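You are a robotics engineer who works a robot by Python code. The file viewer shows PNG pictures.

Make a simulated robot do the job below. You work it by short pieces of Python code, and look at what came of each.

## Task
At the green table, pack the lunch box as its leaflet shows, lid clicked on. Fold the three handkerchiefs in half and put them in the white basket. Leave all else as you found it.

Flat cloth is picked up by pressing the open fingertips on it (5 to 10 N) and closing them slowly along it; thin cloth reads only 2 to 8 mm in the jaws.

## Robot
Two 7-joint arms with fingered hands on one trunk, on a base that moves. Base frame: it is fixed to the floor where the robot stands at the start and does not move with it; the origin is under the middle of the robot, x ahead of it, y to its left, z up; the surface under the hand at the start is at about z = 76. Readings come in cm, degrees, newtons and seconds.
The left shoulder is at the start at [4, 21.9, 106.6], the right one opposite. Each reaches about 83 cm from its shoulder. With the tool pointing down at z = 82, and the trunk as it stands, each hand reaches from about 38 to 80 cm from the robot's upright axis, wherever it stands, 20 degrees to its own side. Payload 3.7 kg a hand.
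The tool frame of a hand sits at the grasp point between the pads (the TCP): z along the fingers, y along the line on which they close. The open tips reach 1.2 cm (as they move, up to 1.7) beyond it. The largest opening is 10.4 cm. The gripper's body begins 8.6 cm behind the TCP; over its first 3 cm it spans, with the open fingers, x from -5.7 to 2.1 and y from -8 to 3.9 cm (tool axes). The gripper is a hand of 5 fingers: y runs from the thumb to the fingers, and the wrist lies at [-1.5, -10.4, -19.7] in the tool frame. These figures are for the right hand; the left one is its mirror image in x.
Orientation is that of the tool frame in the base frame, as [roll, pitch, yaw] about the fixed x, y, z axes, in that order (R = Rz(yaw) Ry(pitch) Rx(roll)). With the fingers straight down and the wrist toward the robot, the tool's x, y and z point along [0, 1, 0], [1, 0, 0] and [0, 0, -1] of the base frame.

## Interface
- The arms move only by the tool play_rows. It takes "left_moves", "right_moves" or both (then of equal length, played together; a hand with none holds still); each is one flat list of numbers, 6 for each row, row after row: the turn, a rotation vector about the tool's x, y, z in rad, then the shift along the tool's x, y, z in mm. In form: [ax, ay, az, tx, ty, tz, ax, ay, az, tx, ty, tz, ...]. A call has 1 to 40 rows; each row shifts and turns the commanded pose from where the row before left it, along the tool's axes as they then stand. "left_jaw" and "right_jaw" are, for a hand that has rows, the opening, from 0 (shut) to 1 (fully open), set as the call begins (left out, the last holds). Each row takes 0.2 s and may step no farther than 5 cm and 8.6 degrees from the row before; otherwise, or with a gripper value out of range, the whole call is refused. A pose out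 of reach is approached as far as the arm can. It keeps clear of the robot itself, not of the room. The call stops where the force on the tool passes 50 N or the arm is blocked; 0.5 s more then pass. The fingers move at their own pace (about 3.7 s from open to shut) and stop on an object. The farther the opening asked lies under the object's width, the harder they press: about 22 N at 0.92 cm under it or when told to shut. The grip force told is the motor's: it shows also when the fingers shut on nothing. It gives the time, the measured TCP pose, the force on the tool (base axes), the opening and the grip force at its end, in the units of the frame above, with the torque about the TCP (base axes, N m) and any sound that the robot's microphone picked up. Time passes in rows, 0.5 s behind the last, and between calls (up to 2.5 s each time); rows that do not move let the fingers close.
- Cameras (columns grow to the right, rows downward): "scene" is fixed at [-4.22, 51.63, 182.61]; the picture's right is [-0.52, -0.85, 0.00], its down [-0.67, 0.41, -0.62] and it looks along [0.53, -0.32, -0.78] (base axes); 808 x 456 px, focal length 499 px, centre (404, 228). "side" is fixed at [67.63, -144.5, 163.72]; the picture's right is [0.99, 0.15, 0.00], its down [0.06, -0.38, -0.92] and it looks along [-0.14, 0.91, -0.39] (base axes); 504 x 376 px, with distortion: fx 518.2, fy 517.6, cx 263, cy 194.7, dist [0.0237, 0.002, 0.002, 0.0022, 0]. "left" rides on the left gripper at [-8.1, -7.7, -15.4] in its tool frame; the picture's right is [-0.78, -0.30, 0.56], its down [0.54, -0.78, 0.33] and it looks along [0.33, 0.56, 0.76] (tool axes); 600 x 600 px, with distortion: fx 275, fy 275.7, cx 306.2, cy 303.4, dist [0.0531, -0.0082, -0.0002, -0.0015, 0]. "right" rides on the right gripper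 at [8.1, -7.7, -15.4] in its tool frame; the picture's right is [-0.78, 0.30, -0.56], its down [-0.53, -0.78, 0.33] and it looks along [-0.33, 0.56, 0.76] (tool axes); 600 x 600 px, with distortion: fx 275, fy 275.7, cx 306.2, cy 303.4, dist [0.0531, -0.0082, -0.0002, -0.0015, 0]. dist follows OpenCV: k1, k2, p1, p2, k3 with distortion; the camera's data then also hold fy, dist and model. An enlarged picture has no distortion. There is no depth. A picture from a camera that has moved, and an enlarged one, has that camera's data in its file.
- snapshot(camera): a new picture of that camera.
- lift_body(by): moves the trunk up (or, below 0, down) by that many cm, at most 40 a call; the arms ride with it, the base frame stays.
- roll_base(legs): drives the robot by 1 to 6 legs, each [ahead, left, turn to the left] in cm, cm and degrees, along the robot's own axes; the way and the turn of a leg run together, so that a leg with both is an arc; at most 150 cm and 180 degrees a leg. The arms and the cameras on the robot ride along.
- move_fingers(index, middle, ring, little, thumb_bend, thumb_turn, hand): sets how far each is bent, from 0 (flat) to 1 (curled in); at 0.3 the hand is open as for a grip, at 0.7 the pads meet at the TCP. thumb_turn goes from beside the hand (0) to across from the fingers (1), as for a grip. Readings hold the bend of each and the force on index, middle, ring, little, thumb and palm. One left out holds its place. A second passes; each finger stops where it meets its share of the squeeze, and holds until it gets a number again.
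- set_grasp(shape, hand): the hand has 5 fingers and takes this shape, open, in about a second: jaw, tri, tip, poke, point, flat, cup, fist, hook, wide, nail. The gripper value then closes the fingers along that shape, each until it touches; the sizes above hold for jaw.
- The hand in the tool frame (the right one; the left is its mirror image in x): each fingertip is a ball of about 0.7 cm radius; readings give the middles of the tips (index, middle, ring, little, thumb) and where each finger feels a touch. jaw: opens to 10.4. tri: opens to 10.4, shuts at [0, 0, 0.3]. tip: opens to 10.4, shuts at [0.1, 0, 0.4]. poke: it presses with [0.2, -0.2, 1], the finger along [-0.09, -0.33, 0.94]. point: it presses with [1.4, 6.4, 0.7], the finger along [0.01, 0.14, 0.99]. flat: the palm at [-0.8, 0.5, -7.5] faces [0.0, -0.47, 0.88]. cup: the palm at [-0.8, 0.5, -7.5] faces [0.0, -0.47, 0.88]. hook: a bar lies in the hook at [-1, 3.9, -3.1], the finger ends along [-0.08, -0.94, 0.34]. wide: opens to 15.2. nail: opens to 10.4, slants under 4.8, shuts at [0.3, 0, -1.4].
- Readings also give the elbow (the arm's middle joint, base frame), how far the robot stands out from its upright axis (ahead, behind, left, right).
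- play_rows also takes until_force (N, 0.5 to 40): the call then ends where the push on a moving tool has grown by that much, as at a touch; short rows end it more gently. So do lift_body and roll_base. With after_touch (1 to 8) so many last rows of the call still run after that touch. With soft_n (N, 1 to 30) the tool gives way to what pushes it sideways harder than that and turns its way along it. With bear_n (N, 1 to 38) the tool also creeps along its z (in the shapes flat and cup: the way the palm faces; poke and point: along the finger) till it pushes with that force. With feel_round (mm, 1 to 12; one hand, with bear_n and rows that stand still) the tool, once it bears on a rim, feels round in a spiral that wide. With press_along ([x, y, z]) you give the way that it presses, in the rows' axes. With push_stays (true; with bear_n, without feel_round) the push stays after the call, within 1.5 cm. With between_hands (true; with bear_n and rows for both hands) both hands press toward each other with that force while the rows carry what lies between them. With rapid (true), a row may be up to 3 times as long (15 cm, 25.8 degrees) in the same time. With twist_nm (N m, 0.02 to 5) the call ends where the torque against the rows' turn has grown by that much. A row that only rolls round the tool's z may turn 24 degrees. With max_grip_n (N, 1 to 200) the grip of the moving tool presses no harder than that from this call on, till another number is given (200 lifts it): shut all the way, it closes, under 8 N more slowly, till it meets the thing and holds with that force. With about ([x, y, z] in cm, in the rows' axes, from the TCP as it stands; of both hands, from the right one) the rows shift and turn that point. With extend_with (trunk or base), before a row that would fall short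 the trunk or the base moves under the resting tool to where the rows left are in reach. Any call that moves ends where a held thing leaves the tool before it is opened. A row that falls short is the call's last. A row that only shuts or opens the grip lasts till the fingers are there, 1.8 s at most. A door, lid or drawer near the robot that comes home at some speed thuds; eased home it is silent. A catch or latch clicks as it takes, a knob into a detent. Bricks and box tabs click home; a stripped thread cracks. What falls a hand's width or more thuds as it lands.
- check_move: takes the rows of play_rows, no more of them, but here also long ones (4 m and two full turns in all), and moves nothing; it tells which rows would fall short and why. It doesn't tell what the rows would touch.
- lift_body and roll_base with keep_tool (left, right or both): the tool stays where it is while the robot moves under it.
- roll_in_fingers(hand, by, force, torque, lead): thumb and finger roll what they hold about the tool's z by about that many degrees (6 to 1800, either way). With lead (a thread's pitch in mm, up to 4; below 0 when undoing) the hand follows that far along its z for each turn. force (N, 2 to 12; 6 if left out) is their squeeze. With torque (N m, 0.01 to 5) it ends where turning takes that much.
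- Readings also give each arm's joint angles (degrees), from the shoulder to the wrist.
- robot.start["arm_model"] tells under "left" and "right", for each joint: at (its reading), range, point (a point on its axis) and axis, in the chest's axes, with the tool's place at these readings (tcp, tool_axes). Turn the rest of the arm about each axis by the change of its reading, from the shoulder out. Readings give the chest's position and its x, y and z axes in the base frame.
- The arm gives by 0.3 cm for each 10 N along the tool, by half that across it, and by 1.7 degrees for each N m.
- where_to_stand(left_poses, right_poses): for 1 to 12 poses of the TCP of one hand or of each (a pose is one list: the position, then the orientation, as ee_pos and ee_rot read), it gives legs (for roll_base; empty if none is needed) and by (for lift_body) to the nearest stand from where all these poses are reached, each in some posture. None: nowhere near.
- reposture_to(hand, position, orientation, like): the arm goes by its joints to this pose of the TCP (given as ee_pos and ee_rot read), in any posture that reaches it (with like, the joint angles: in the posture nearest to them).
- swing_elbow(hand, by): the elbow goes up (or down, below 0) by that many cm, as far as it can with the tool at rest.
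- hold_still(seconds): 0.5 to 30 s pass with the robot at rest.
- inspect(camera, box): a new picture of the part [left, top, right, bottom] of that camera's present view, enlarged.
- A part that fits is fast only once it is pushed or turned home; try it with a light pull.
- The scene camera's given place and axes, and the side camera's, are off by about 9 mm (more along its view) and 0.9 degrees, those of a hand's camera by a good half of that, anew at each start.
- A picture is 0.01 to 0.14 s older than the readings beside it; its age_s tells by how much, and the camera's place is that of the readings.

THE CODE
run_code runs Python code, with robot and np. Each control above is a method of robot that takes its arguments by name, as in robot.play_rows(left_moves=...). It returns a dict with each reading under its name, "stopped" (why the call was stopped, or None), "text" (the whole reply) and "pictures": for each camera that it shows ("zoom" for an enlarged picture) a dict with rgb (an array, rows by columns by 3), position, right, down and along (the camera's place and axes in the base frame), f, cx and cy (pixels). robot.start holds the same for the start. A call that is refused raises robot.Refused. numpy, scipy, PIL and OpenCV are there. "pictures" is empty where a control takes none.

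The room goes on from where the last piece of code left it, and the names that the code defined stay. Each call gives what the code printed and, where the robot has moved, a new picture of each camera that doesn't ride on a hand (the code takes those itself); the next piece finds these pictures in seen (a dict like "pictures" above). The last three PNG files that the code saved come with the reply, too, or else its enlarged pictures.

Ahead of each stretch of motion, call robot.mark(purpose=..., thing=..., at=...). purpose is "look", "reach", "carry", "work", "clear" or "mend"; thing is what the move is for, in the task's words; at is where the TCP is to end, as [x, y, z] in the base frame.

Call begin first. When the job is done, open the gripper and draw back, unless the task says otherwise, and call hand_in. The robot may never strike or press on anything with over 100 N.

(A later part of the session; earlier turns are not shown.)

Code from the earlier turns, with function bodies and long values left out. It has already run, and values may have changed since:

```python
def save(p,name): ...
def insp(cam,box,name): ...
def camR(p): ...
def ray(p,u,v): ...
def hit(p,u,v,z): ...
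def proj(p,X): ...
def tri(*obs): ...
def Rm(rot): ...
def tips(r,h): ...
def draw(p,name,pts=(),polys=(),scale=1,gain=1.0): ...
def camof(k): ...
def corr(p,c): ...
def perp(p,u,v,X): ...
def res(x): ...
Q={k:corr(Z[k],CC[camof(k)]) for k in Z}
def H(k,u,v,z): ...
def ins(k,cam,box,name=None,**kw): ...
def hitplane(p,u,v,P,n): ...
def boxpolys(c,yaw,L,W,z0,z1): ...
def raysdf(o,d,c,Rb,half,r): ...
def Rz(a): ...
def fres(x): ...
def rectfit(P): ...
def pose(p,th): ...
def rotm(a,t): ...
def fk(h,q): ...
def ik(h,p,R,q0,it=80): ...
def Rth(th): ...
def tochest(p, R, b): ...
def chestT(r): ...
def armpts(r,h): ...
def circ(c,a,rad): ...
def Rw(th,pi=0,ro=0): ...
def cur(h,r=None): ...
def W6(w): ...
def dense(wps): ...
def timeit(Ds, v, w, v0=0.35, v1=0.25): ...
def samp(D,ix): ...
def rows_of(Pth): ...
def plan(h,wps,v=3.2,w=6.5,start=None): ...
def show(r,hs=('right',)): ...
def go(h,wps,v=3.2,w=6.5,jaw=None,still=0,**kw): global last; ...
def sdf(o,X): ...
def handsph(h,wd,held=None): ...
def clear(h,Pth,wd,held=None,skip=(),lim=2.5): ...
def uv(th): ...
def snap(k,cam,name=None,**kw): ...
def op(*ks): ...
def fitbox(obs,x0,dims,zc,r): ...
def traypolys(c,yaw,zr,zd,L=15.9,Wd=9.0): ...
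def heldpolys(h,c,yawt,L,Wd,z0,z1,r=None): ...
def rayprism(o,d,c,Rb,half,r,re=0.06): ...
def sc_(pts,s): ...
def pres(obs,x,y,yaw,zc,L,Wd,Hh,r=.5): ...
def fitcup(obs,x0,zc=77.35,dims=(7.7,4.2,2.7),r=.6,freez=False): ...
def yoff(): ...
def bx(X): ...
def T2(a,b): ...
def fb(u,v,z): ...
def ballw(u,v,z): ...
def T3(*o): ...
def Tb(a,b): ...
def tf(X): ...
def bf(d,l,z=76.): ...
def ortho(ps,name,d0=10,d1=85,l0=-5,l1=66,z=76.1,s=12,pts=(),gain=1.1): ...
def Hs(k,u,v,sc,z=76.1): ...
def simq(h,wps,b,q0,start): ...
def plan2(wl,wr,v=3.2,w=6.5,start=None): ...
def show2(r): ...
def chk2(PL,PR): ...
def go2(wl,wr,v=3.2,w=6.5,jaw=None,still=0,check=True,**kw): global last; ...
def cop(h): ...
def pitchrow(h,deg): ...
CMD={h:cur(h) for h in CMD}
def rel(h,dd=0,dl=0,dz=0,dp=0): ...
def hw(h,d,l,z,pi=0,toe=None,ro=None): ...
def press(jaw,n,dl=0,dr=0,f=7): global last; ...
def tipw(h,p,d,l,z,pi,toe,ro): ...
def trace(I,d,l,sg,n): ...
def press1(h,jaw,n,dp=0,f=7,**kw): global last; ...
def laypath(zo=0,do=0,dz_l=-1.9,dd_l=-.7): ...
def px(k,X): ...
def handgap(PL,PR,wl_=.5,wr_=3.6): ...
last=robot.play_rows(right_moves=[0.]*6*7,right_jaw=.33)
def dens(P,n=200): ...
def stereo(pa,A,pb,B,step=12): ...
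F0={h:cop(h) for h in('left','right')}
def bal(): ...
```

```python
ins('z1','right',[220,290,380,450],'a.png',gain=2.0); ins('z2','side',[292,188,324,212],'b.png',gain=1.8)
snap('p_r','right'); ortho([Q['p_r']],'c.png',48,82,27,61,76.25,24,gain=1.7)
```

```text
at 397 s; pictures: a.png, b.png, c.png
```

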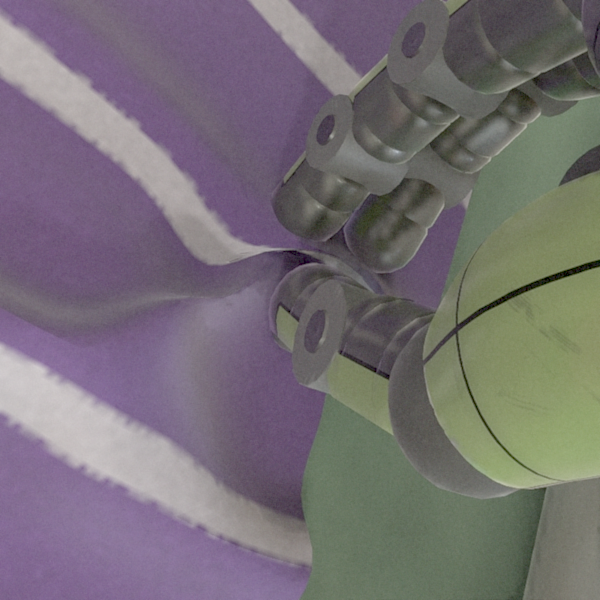

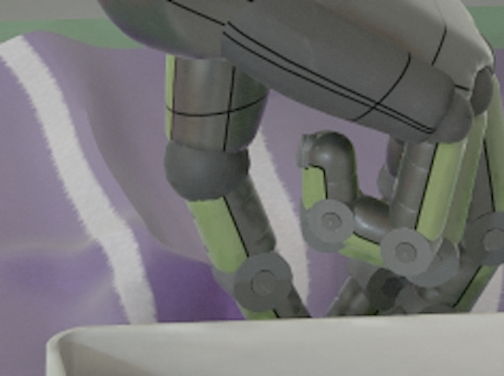

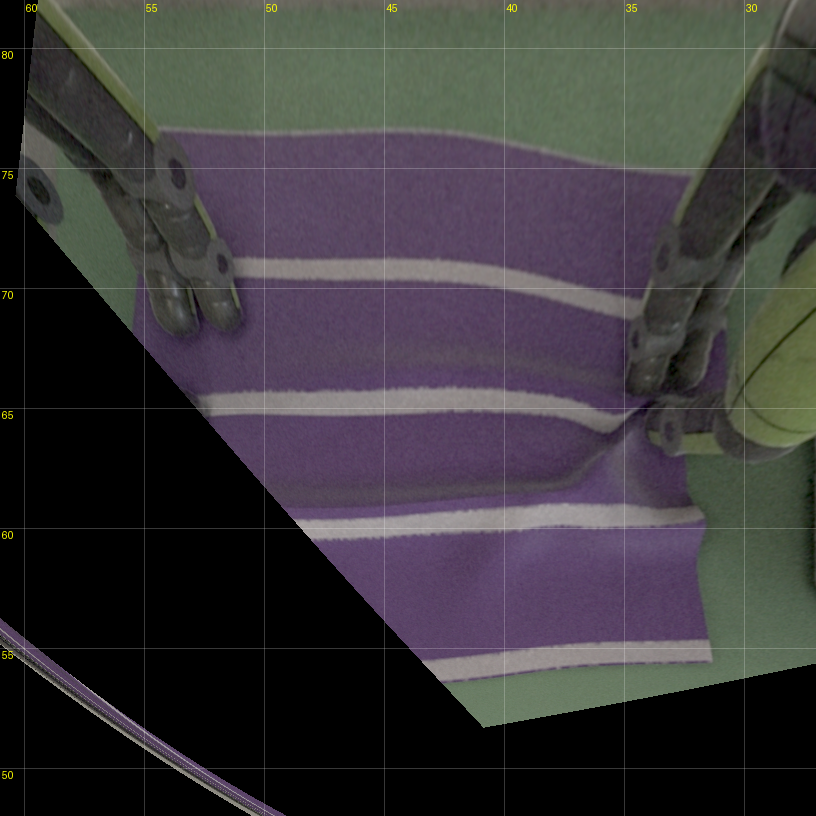

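```python
press1('right',0,6,0,7)
robot.mark(purpose='mend',thing='purple handkerchief',at=bf(65.7,52.3,76.9).tolist())
CMD['left']=cur('left')
go('left',[rel('left',dz=1.7)],1.0,3)
go('left',[hw('left',65.7,52.3,78.9,0,9,1.2),hw('left',65.7,52.3,77.6,0,9,1.2)],.35,3,jaw=.55,still=1)
F0['left']=cop('left')
press1('left',None,8,0,10); print(bal())
snap('p_l','left'); T=[tf(p) for p in np.array(tips(last,'left'))[[0,1,4]]]; ortho([Q['p_l']],'c.png',48,82,27,61,76.25,24,gain=1.5,pts=T)
ins('z1','right',[220,290,380,450],'a.png',gain=2.0)
```

```text
t 398.9 stopped None []
left [66.04 52.44 76.91] [-9.2  0.1 -1.2] F [1.6, -0.6, 4.3] w 2.33 g 0.1 ff [0.0, 0.0, 0.0, 0.1, 0.0, 0.0] el [28. 66. 99.] q [ 72.  33. -74.  58.  64. -51.  18.] 
   tips [[-0.89, 1.89, 0.45], [0.92, 1.95, 0.41], [0.03, -2.04, 0.32]]
right [64.85 34.01 77.54] [3.17 1.3  1.5 ] F [-0.7, 1.3, 6.8] w 0.19 g 21.8 ff [0.0, 0.0, 0.0, 0.0, 0.1, 0.1] el [ 32.  12. 101.] q [ 81.  -6. -92.  40.  55. -55.  55.] 
   tips [[0.73, 0.6, 0.32], [-1.01, 0.64, 0.26], [-0.04, -0.74, 0.21]]
right dF [-1.05  0.83 -7.25] dM [-0.02  0.06  0.03] cop y 0.2 raw [-0.03  0.04  0.02]
t 400.7 stopped None
left [52.45 66.05 78.28  4.   -0.   -1.1 ] F [0.1, 0.4, -0.1] M [-0.05, 0.02, -0.04] w 2.29 g 0.0 ff [0.1, 0.0, 0.0, 0.0, 0.1, 0.0] 
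  q [73.5, 33.3, -73.2, 58.9, 64.5, -53.3, 18.3] el [12.59, 70.5, 99.11] chest [-8.51, 27.09, 106.35] 
  tips [[-0.89, 1.89, 0.45], [0.9, 1.81, 0.45], [2.53, -0.72, -5.66], [3.63, -0.71, -6.22], [0.03, -2.04, 0.32]]
["left joints allow a turn about the tool's z of: [40.0, -80.0]"]
t 402.6 stopped None
left [52.08 65.89 77.28  4.   -0.   -1.1 ] F [0.2, 0.1, 0.2] M [0.0, 0.05, -0.01] w 5.52 g 0.0 ff [0.1, 0.0, 0.0, 0.0, 0.0, 0.1] 
  q [72.3, 33.7, -73.3, 59.8, 63.5, -52.5, 19.2] el [12.3, 70.6, 98.6] chest [-8.51, 27.09, 106.35] 
  tips [[-0.89, 3.56, 0.37], [0.84, 3.47, 0.44], [2.53, -0.72, -5.66], [3.63, -0.71, -6.22], [0.0, -3.78, 0.4]]
["left joints allow a turn about the tool's z of: [40.0, -80.0]"]
t 404.7 stopped None []
left [65.76 52.24 76.86] [-8.99  0.3  -1.1 ] F [-2.3, 0.0, 10.9] w 5.74 g 0.0 ff [0.0, 0.0, 0.0, 0.0, 0.1, 0.0] el [28. 66. 98.] q [ 72.  33. -73.  59.  63. -52.  19.] 
   tips [[-0.89, 3.56, 0.37], [0.84, 3.47, 0.44], [0.0, -3.78, 0.4]]
right [64.82 34.03 77.54] [3.16 1.4  1.6 ] F [1.9, 3.5, 5.7] w 0.0 g 21.9 ff [0.1, 0.1, 0.1, 0.0, 0.0, 0.1] el [ 32.  12. 101.] q [ 80.  -6. -92.  39.  55. -55.  55.] 
   tips [[0.21, 0.6, 0.4], [-0.87, 0.63, 0.37], [-0.46, -0.85, 0.16]]
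left dF [ 0.04 -1.21 -7.72] dM [ 0.2   0.01 -0.04] cop y -2.6 raw [ 0.25  0.02 -0.03]
[-1.8, 0.9]
at 405 s; pictures: scene, side, c.png, a.png
```

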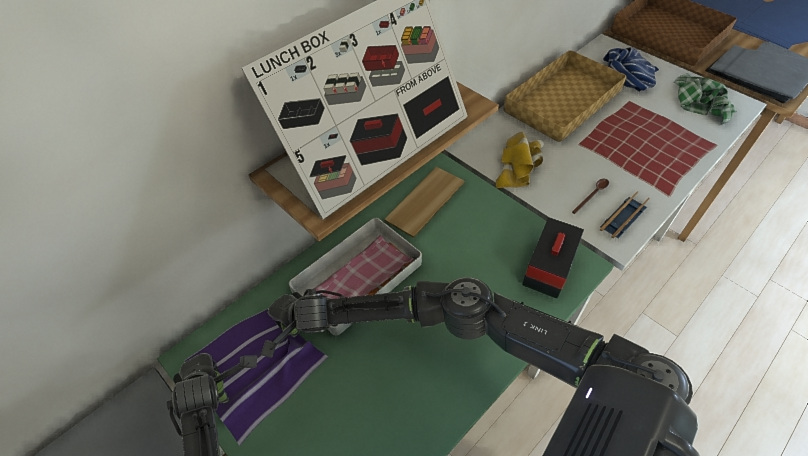

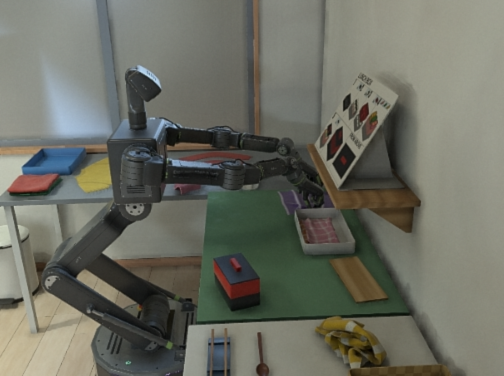

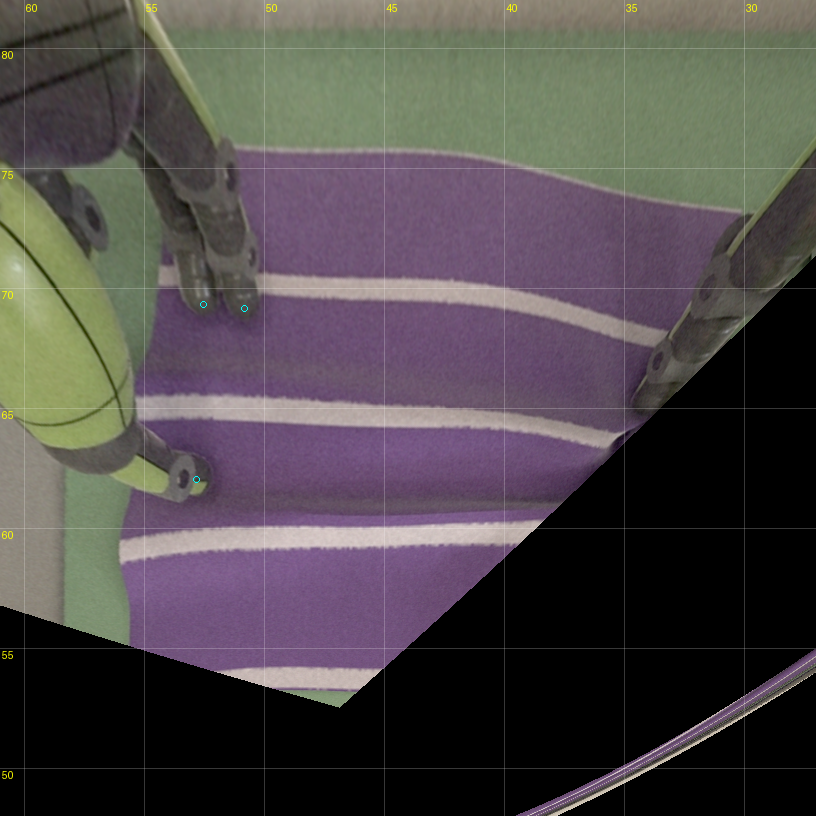

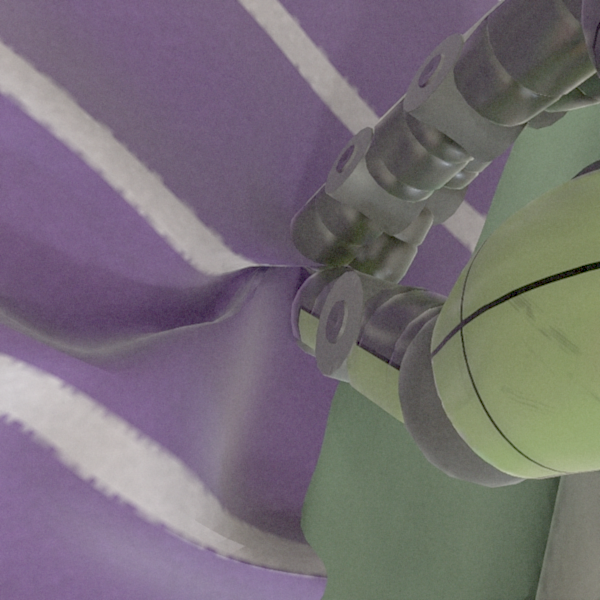

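```python
robot.mark(purpose='work',thing='purple handkerchief',at=CMD['left'][:3].tolist())
r0=pitchrow('left',-.25); r0[5]+=.3
last=robot.play_rows(left_moves=r0+[0,0,0,0,0,.45]*7+[0.]*6*2,left_jaw=.2,bear_n=10); CMD['left']=cur('left'); show2(last)
ins('z1','right',[0,60,170,230],'a.png',gain=1.9); ins('z3','left',[200,250,400,450],'b.png',gain=1.7)
```

```text
t 407.2 stopped None []
left [65.97 52.32 76.77] [-8.89  0.4  -1.1 ] F [2.1, 2.0, 10.7] w 1.18 g 0.9 ff [0.4, 0.0, 0.0, 0.0, 0.5, 0.1] el [28. 66. 98.] q [ 72.  33. -73.  58.  63. -52.  19.] 
   tips [[-0.85, 0.6, 0.29], [0.86, 1.12, 0.24], [-0.1, -1.21, 0.22]]
right [64.8  34.01 77.54] [3.16 1.4  1.5 ] F [0.4, 2.3, 6.5] w 0.0 g 22.0 ff [0.1, 0.0, 0.1, 0.0, 0.0, 0.1] el [ 32.  12. 101.] q [ 80.  -6. -92.  40.  55. -55.  55.] 
   tips [[0.21, 0.6, 0.4], [-0.87, 0.63, 0.37], [-0.46, -0.85, 0.16]]
at 407 s; pictures: scene, side, a.png, b.png
```

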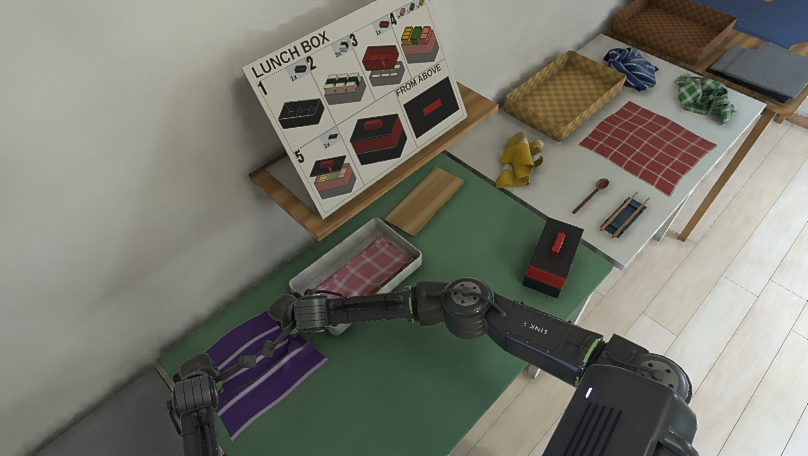

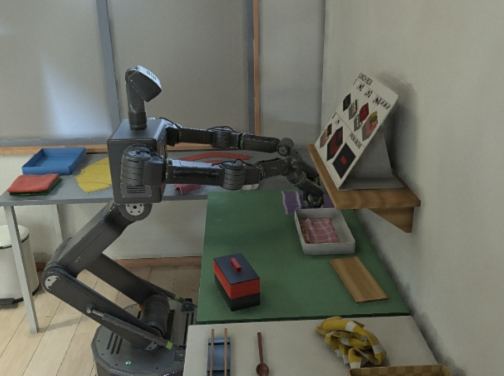

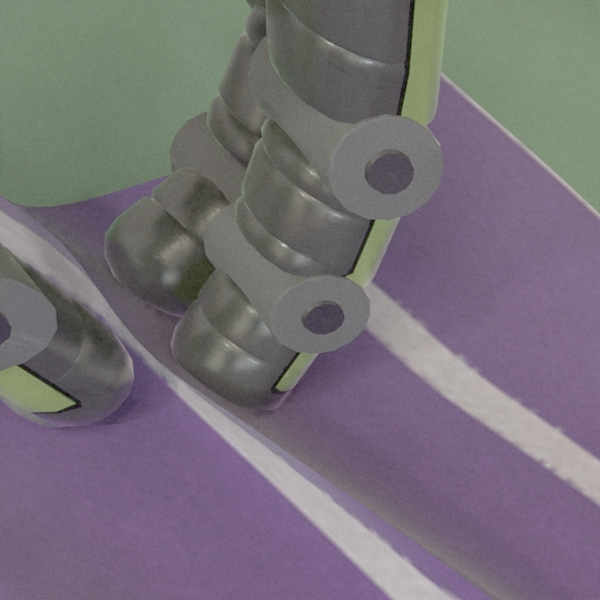

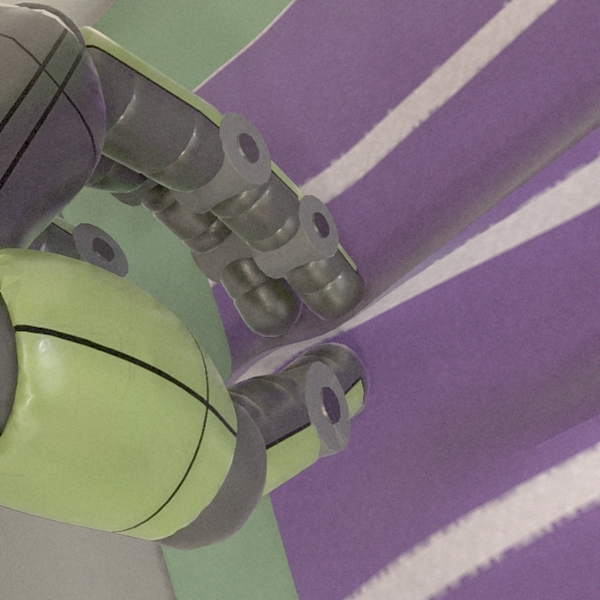

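```python
press1('left',0,6,0,8)
for h in('left','right'): CMD[h]=cur(h)
robot.mark(purpose='carry',thing='purple handkerchief',at=bf(64.5,34.3,82.5).tolist())
wl=[hw('left',65.8,52.1,78.9,1.5,9.5,2.2),hw('left',65.3,51.9,82.1,6,9.5,3.3)]; wr=[hw('right',64.75,34.1,79.6,2,4,2.2),hw('right',64.5,34.25,82.8,6,5,3.3)]
PL,PR=plan2(wl,wr,.9,3); handgap(PL,PR,.5,.5)
go2(wl,wr,.9,3)
snap('p_r','right','a.png',gain=1.7); snap('p_l','left','b.png',gain=1.4); ins('z2','side',[278,178,328,216],'c.png',gain=1.7)
```

```text
t 409.1 stopped None []
left [65.79 51.84 76.9 ] [-9.19  0.3  -1.3 ] F [0.1, -4.5, 9.8] w 0.06 g 22.1 ff [0.4, 0.0, 0.0, 0.1, 0.1, 0.0] el [28. 66. 98.] q [ 72.  33. -73.  59.  63. -52.  19.] 
   tips [[-0.29, 0.65, 0.5], [0.96, 0.25, 0.1], [-0.02, -0.71, 0.16]]
right [64.79 33.99 77.54] [3.16 1.4  1.6 ] F [1.2, 3.8, 5.7] w 0.0 g 22.2 ff [0.0, 0.0, 0.1, 0.0, 0.0, 0.1] el [ 32.  12. 101.] q [ 80.  -6. -92.  40.  55. -55.  55.] 
   tips [[0.21, 0.6, 0.4], [-0.87, 0.63, 0.37], [-0.46, -0.85, 0.16]]
left dF [ 0.79  1.6  -8.21] dM [-0.02 -0.11  0.07] cop y 0.3 raw [ 0.03 -0.11  0.08]
hand gap (-0.7, 0, 12, 12)
t 411.4 stopped None []
left [65.21 52.34 81.4 ] [-9.23  5.39 -2.91] F [0.1, 0.6, -0.2] w 0.0 g 22.2 ff [0.0, 0.0, 0.1, 0.0, 0.1, 0.0] el [26. 69. 99.] q [ 72.  39. -70.  70.  61. -52.  24.] 
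   tips [[-1.11, 0.52, 0.6], [0.99, 0.05, 0.07], [-0.39, -0.59, 0.2]]
right [64.52 34.05 82.39] [4.9  5.79 3.02] F [0.1, 0.4, -0.6] w 0.0 g 21.6 ff [0.0, 0.1, 0.1, 0.0, 0.0, 0.0] el [ 33.   8. 103.] q [ 84.   0. -90.  54.  51. -58.  61.] 
   tips [[0.21, 0.6, 0.4], [-0.87, 0.63, 0.37], [-0.46, -0.85, 0.16]]
at 411 s; pictures: scene, side, a.png, b.png, c.png
```

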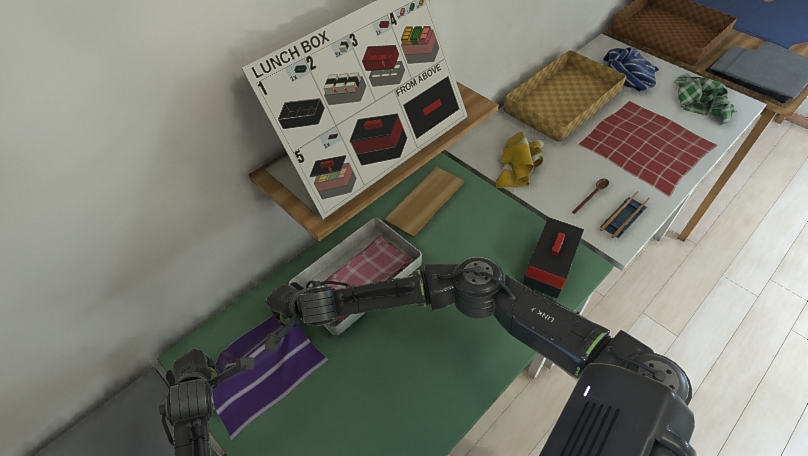

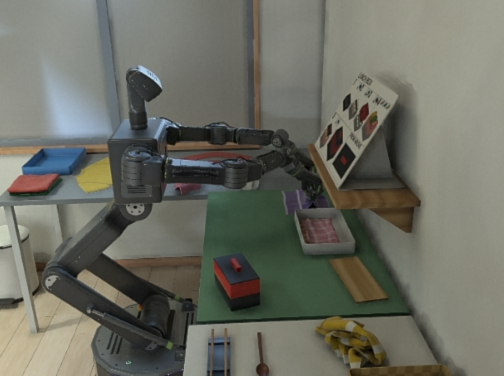

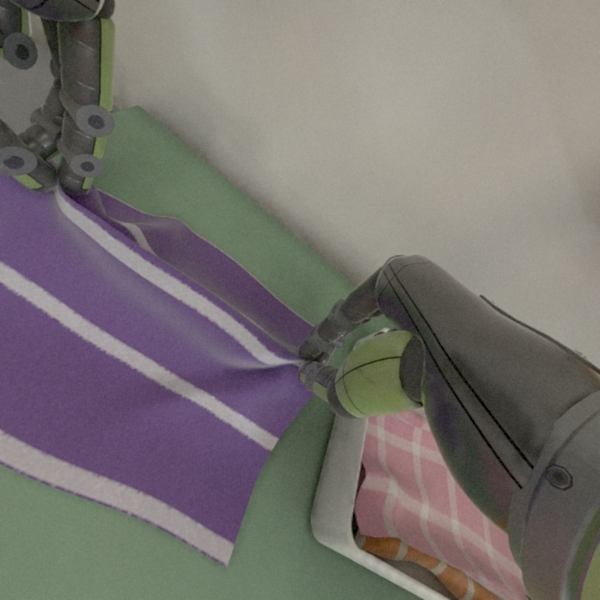

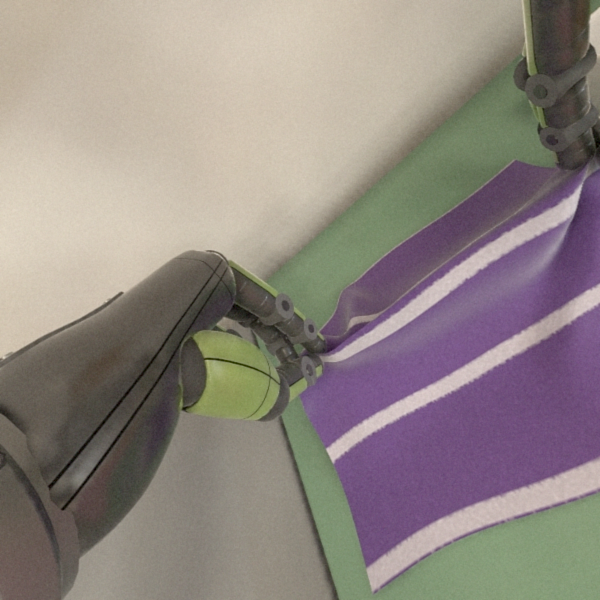

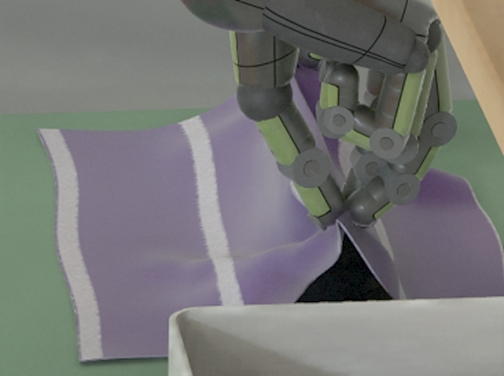

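```python
for h in('left','right'): CMD[h]=cur(h)
wl=[hw('left',63.5,51.9,86,15,8.5,2.8),hw('left',60.5,51,91.8,27,8,2.4),hw('left',57,42,95.0,36,7,2),hw('left',56.3,21.0,95.2,38,7,2)]
wr=[hw('right',63,34.2,86.6,15,6,2.8),hw('right',60.3,33.3,92.3,27,6.5,2.4),hw('right',57,24.3,95.4,36,7,2),hw('right',56.3,3.3,95.5,38,7,2)]
PL,PR=plan2(wl,wr,2.2,4); handgap(PL,PR,.5,.5); t=chk2(PL,PR); print(t); clear('right',PR,.5,skip=('table',),lim=6); clear('left',PL,.5,skip=('table',),lim=6); print(np.linalg.norm(PL[:,:3]-PR[:,:3],axis=1).round(1))
```

```text
hand gap (1.09, 3, 12, 12)
every row is in reach
22 rows {'basket': (5.65, 'sph8', 'row0.0'), 'shelf': (4.19, 'sph9', 'row9.5')}
22 rows {'shelf': (5.91, 'sph8', 'row22.8')}
[18.3 18.2 18.  17.7 17.6 17.6 17.7 17.7 17.7 17.7 17.7 17.7 17.7 17.7 17.7 17.7 17.7 17.7 17.7 17.7 17.7 17.7 17.7]
at 411 s; pictures: scene, side
```

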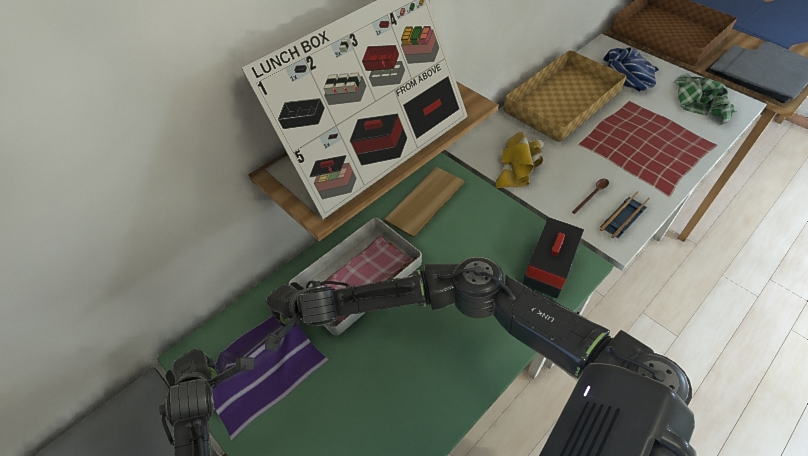

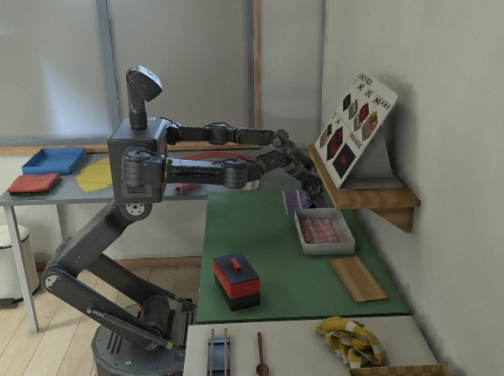

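```python
wl=[hw('left',63.5,51.9,86,15,8.5,2.8),hw('left',60.6,51.3,91.8,27,8,2.4),hw('left',57.6,48,95.1,35,7,2),hw('left',56.5,38,95.6,38,7,2),hw('left',56.3,21.0,95.4,38,7,2)]
wr=[hw('right',63,34.2,86.6,15,6,2.8),hw('right',60.4,33.6,92.3,27,6.5,2.4),hw('right',57.6,30.3,95.5,35,7,2),hw('right',56.5,20.3,95.9,38,7,2),hw('right',56.3,3.3,95.7,38,7,2)]
PL,PR=plan2(wl,wr,2.2,4); clear('right',PR,.5,skip=('table','basket'),lim=6)
robot.mark(purpose='carry',thing='purple handkerchief',at=[float(x) for x in wr[-1][:3]])
go2(wl,wr,2.2,4,still=1)
ins('z2','side',[280,190,335,246],'a.png',gain=1.7); snap('p_r','right','b.png',gain=1.7); snap('p_l','left','c.png',gain=1.4); ins('o_c','scene',[290,215,450,355])
```

```text
23 rows {'shelf': (4.79, 'sph8', 'row10.8')}
t 417.1 stopped None []
left [56.28 21.04 95.49] [-6.87 37.98 -2.16] F [0.5, 0.5, 0.1] w 0.0 g 21.8 ff [0.0, 0.0, 0.0, 0.1, 0.1, 0.0] el [32. 54. 96.] q [ 70.  10. -71. 100.   1. -82.  71.] 
   tips [[-1.11, 0.52, 0.6], [0.99, 0.05, 0.07], [-0.39, -0.59, 0.2]]
right [56.42  3.33 95.61] [ 6.8  37.78  2.28] F [-0.2, 0.2, -0.5] w 0.0 g 21.8 ff [0.0, 0.0, 0.0, 0.0, 0.0, 0.1] el [ 16. -22. 107.] q [ 94.  67. -98. 117.  18. -42.  81.] 
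   tips [[0.21, 0.6, 0.4], [-0.8, 0.48, 0.31], [-0.46, -0.85, 0.16]]
at 417 s; pictures: scene, side, a.png, b.png, c.png
```

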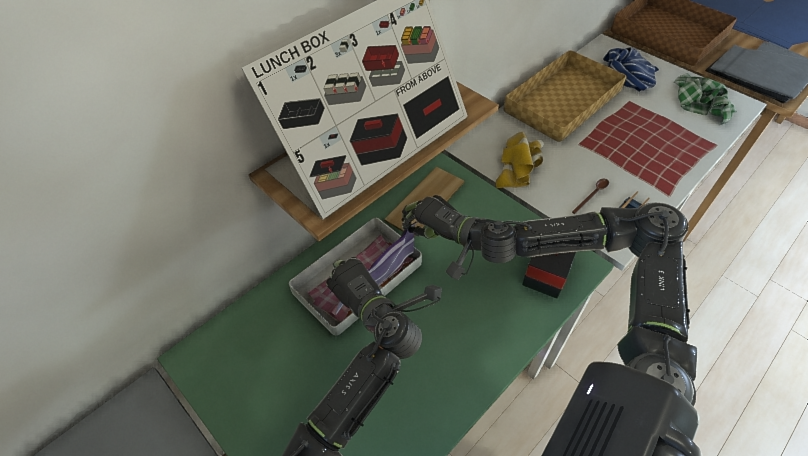

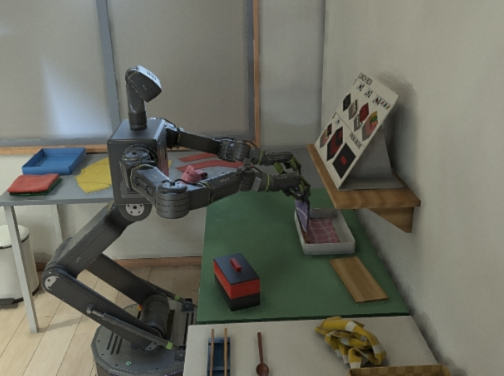

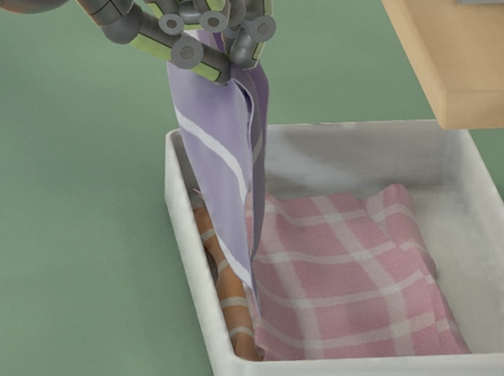

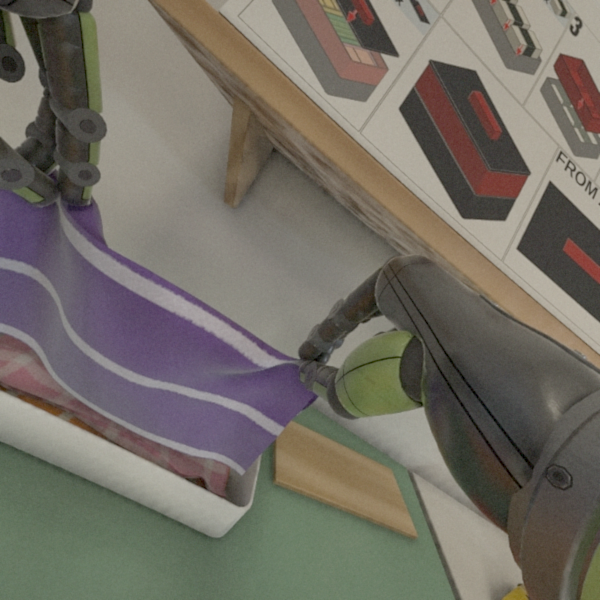

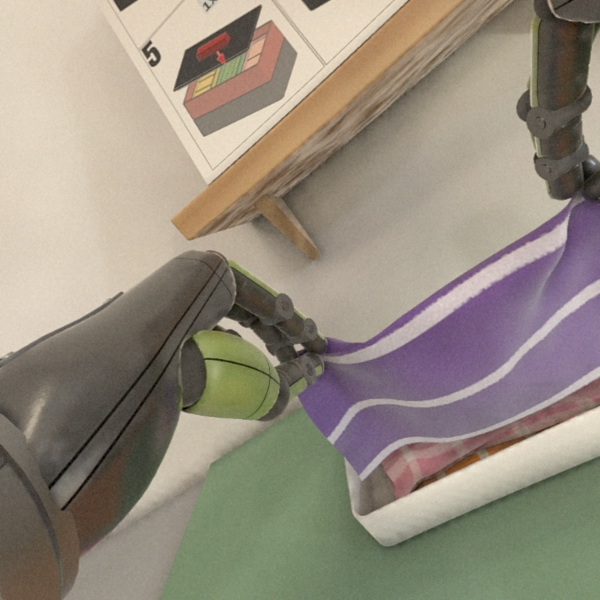

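```python
ins('z5','side',[294,200,320,242],'b.png',gain=1.7); draw(Q['o_c'],'a.png',gain=1.3)
for nm,o in dict(NR=[(Q['p_r'],241,473),(Q['z2'],260,318)]).items():
    X,e=tri(*o); print(nm,tf(X),e)
o,dv=ray(Q['p_l'],361,479)
for z in(80.5,81.5,82.5,83.5): t=(z-o[2])/dv[2]; print('NL',tf(o+t*dv))
print(px('o_c',bf(57.8,24.7,81.4)))
```

```text
NR [58.18  0.59 81.86] [0.12 0.12]
NL [59.71 25.42 80.5 ]
NL [58.85 24.97 81.5 ]
NL [57.99 24.52 82.5 ]
NL [57.13 24.07 83.5 ]
[297.54 333.8 ]
at 417 s; pictures: b.png, a.png
```

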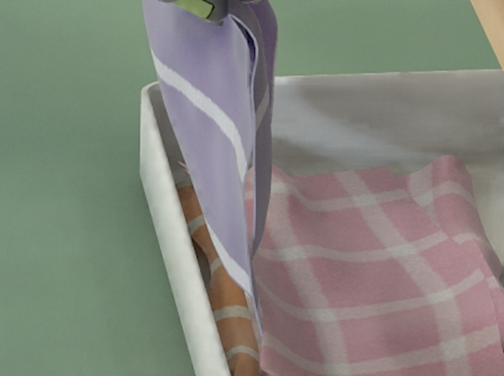

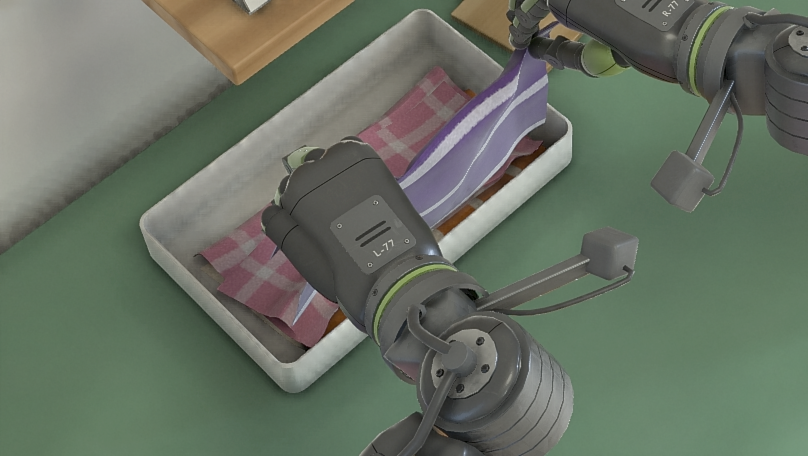

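```python
ortho([Q['o_c']],'a.png',52,78,-5,31,77.5,22,gain=1.3)
ins('z6','scene',[285,265,345,320],'b.png',gain=1.4); ins('z7','side',[305,213,345,236],'c.png',gain=1.6)
```

```text
at 417 s; pictures: a.png, b.png, c.png
```

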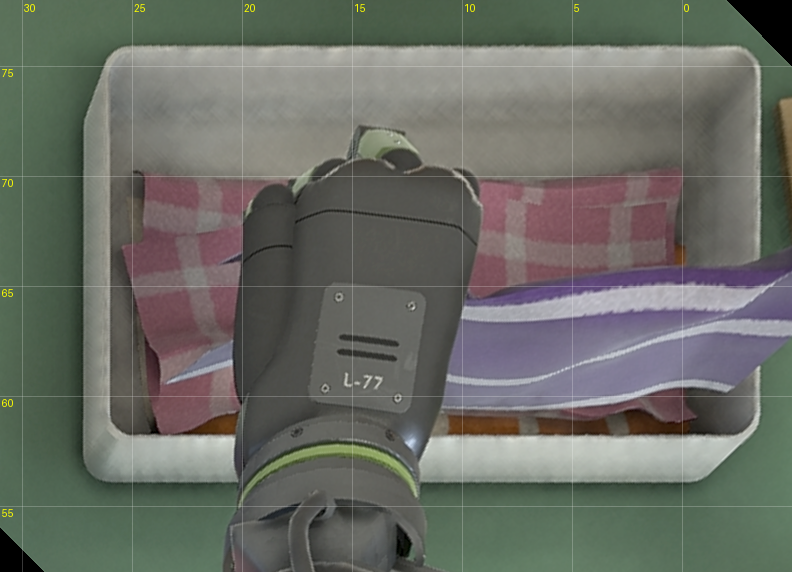

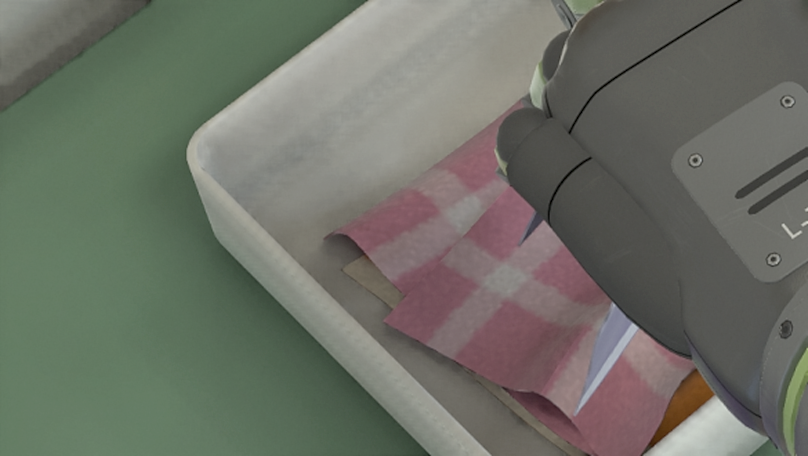

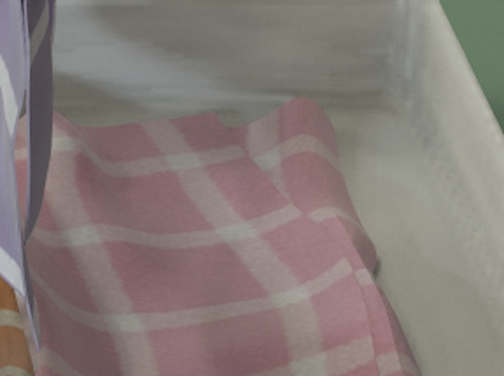

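```python
X1,e=tri((Q['z6'],385,322),(Q['z7'],214,113)); print('top',tf(X1),e)
X3,e=tri((Q['z6'],340,233),(Q['z7'],303,98)); print('bump',tf(X3),e)
for uv_ in [(335,125),(340,140),(345,165)]:
    X2,e=tri((Q['z6'],322,241),(Q['z7'],*uv_)); print('bottom',tf(X2),e,np.linalg.norm(X1-X2))
ins('z8','scene',[298,288,318,302],'a.png',gain=1.6); ins('z9','side',[318,216,336,229],'b.png',gain=1.8)
```

```text
top [67.06 25.3  76.84] [0.02 0.02]
bump [69.75 24.58 77.65] [0.13 0.13]
bottom [70.73 24.83 76.51] [0. 0.] 3.718999498185496
bottom [70.93 24.72 76.07] [0.06 0.06] 3.992854382120867
bottom [71.21 24.55 75.36] [0.19 0.19] 4.4647597726658494
at 417 s; pictures: a.png, b.png
```

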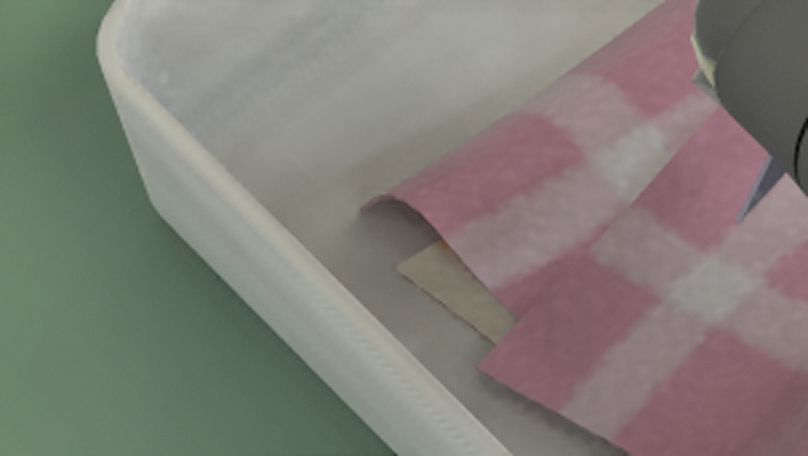

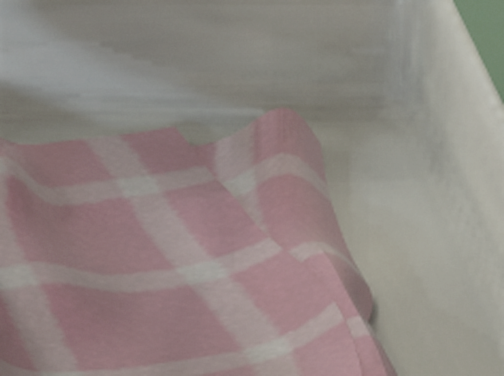

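```python
for h in('left','right'): CMD[h]=cur(h)
L=[(59.5,94.2,40),(64.3,92.9,41),(70.8,91.8,35)]
wl=[hw('left',d,20.6,z,p,7,2) for d,z,p in L]; wr=[hw('right',d,2.9,z+.1,p,7,2) for d,z,p in L]
PL,PR=plan2(wl,wr,1.7,4); clear('right',PR,.5,skip=('table',),lim=4); clear('left',PL,.5,skip=('table',),lim=4)
robot.mark(purpose='carry',thing='purple handkerchief',at=[float(x) for x in wr[-1][:3]])
go2(wl,wr,1.6,4,still=1)
ins('z2','side',[305,200,365,250],'a.png',gain=1.7); snap('o_r','right','b.png',gain=1.7); snap('o_l','left','c.png',gain=1.4)
```

```text
11 rows {'shelf': (1.75, 'sph9', 'row7.0')}
11 rows {'shelf': (1.85, 'sph9', 'row7.0')}
t 420.4 stopped None []
left [70.82 20.51 91.84] [-6.94 35.08 -2.2 ] F [0.0, 0.4, -0.7] w 0.0 g 22.0 ff [0.0, 0.1, 0.1, 0.1, 0.1, 0.0] el [32. 48. 99.] q [ 75.  -1. -70.  57.   7. -51.  66.] 
   tips [[-1.11, 0.52, 0.6], [0.99, 0.05, 0.07], [-0.39, -0.59, 0.2]]
right [70.81  2.94 92.01] [ 7.07 35.28  1.96] F [-0.3, -0.1, -0.5] w 0.0 g 21.9 ff [0.0, 0.0, 0.1, 0.1, 0.1, 0.0] el [ 25. -15. 108.] q [  94.   45. -105.   77.   24.  -23.   78.] 
   tips [[0.21, 0.6, 0.4], [-0.8, 0.48, 0.31], [-0.46, -0.85, 0.16]]
at 421 s; pictures: scene, side, a.png, b.png, c.png
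```

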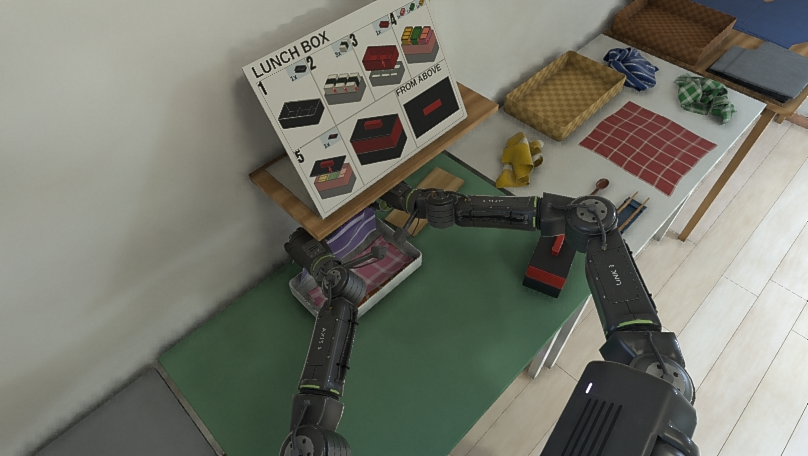

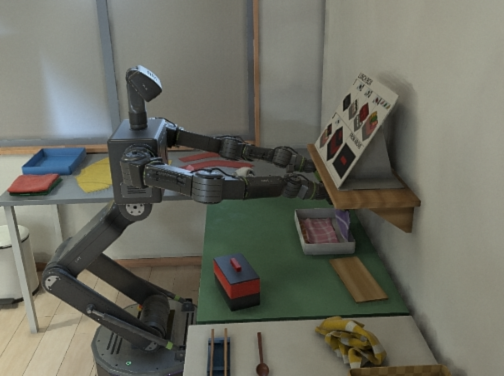

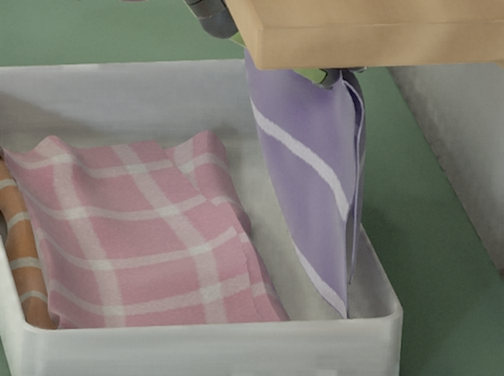

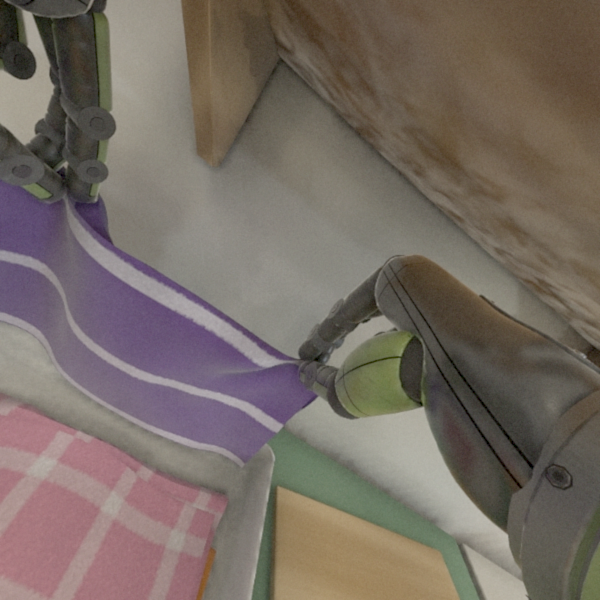

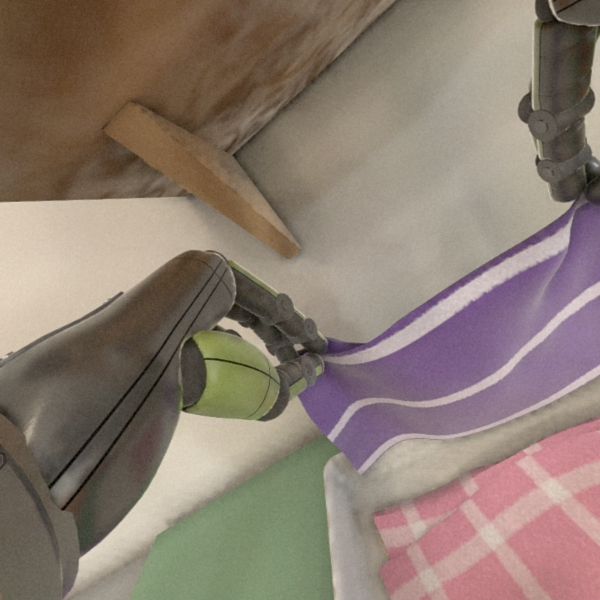

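```python
for h in('left','right'): CMD[h]=cur(h)
L=[(70.7,90.3,32),(69.6,89.0,30),(69.3,87.5,28),(66.2,84.6,24),(63.6,82.0,17)]
wl=[hw('left',d,20.6,z,p,7,2) for d,z,p in L]; wr=[hw('right',d,2.9,z+.25,p,7,2) for d,z,p in L]
robot.mark(purpose='carry',thing='purple handkerchief',at=bf(61.2,2.9,80).tolist())
go2(wl,wr,1.0,4)
ins('z2','side',[297,205,357,250],'a.png',gain=1.7); snap('o_r','right','b.png',gain=1.7); snap('o_l','left','c.png',gain=1.4)
```

```text
t 424.5 stopped None []
left [63.58 20.69 81.98] [-7.05 17.09 -1.88] F [0.3, 0.3, 0.5] w 0.0 g 22.6 ff [0.1, 0.0, 0.1, 0.0, 0.0, 0.0] el [31. 49. 96.] q [ 69.   2. -72.  66.  19. -63.  61.] 
   tips [[-1.11, 0.52, 0.6], [0.99, 0.05, 0.07], [-0.34, -0.61, 0.21]]
right [63.58  2.81 82.16] [ 6.89 16.99  2.09] F [-0.2, 0.0, -0.2] w 0.0 g 22.4 ff [0.0, 0.0, 0.0, 0.0, 0.1, 0.0] el [ 25. -15. 109.] q [  99.   46. -120.   85.   45.  -27.   70.] 
   tips [[0.21, 0.6, 0.4], [-0.8, 0.48, 0.31], [-0.46, -0.85, 0.16]]
at 425 s; pictures: scene, side, a.png, b.png, c.png
```

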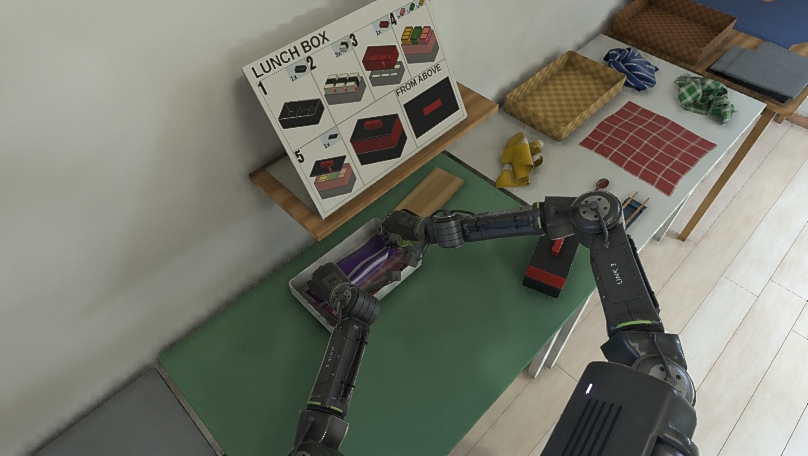

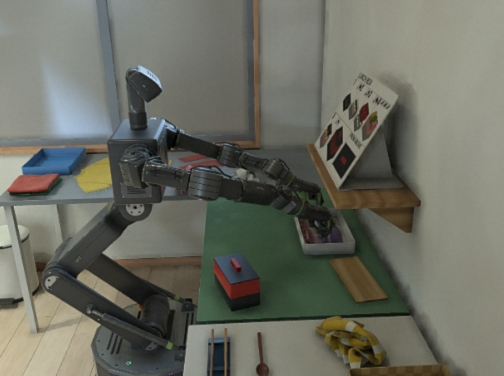

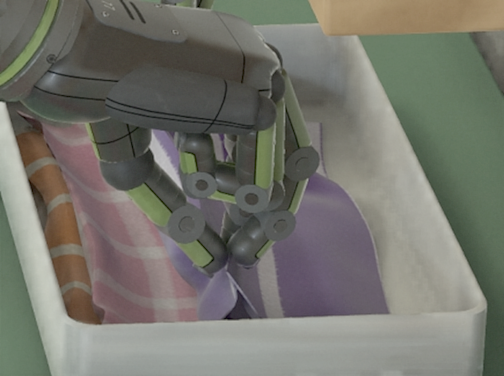

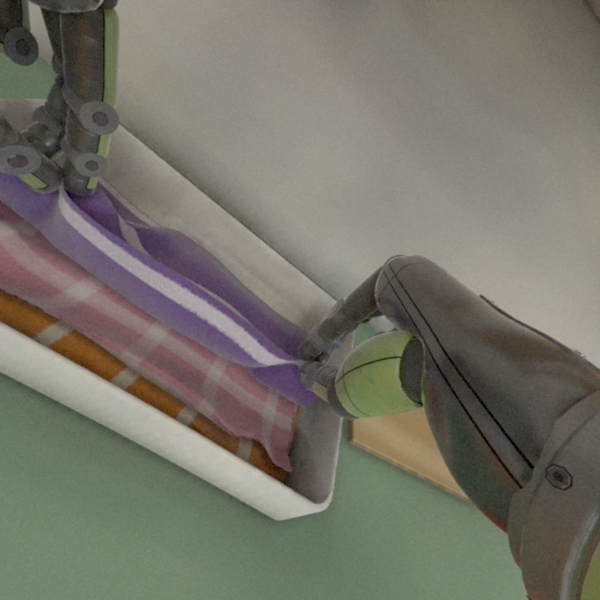

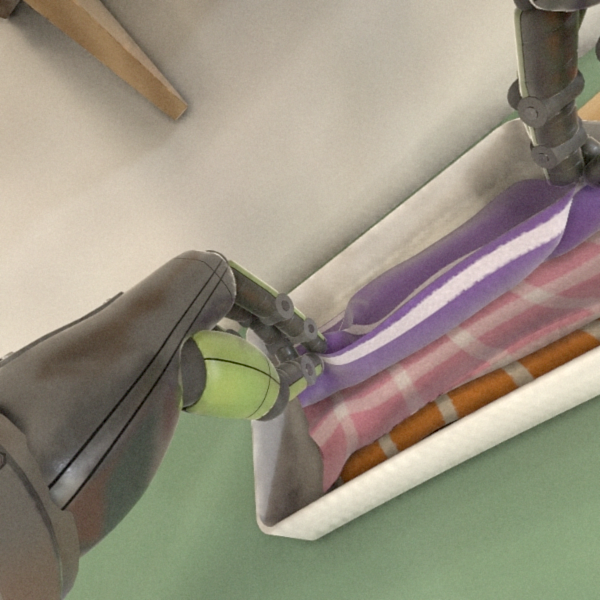

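```python
L=[(62.0,80.6,10),(61.1,79.7,3)]
wl=[hw('left',d,20.65,z,p,7,2.4) for d,z,p in L]; wr=[hw('right',d,2.85,z+.35,p,7,2.4) for d,z,p in L]
go2(wl,wr,.7,3,until_force=3)
ins('z2','side',[292,208,352,253],'a.png',gain=1.7); snap('o_r','right','b.png',gain=1.7); snap('o_l','left','c.png',gain=1.4)
```

```text
t 426.8 stopped None []
left [61.11 20.72 79.64] [-6.98  3.1  -2.2 ] F [0.2, 0.0, 0.0] w 0.0 g 22.3 ff [0.0, 0.1, 0.0, 0.0, 0.1, 0.0] el [32. 47. 96.] q [ 70.  -1. -69.  60.  32. -69.  53.] 
   tips [[-1.11, 0.52, 0.6], [0.99, 0.05, 0.07], [-0.31, -0.49, 0.23]]
right [61.09  2.81 79.96] [7.18 2.9  2.4 ] F [0.2, 0.2, -0.2] w 0.0 g 21.3 ff [0.0, 0.0, 0.0, 0.0, 0.0, 0.1] el [ 26. -14. 110.] q [ 100.   43. -121.   80.   75.  -34.   45.] 
   tips [[0.31, 0.3, 0.32], [-0.68, 0.56, 0.27], [-0.48, -0.71, 0.16]]
at 427 s; pictures: scene, side, a.png, b.png, c.png
```

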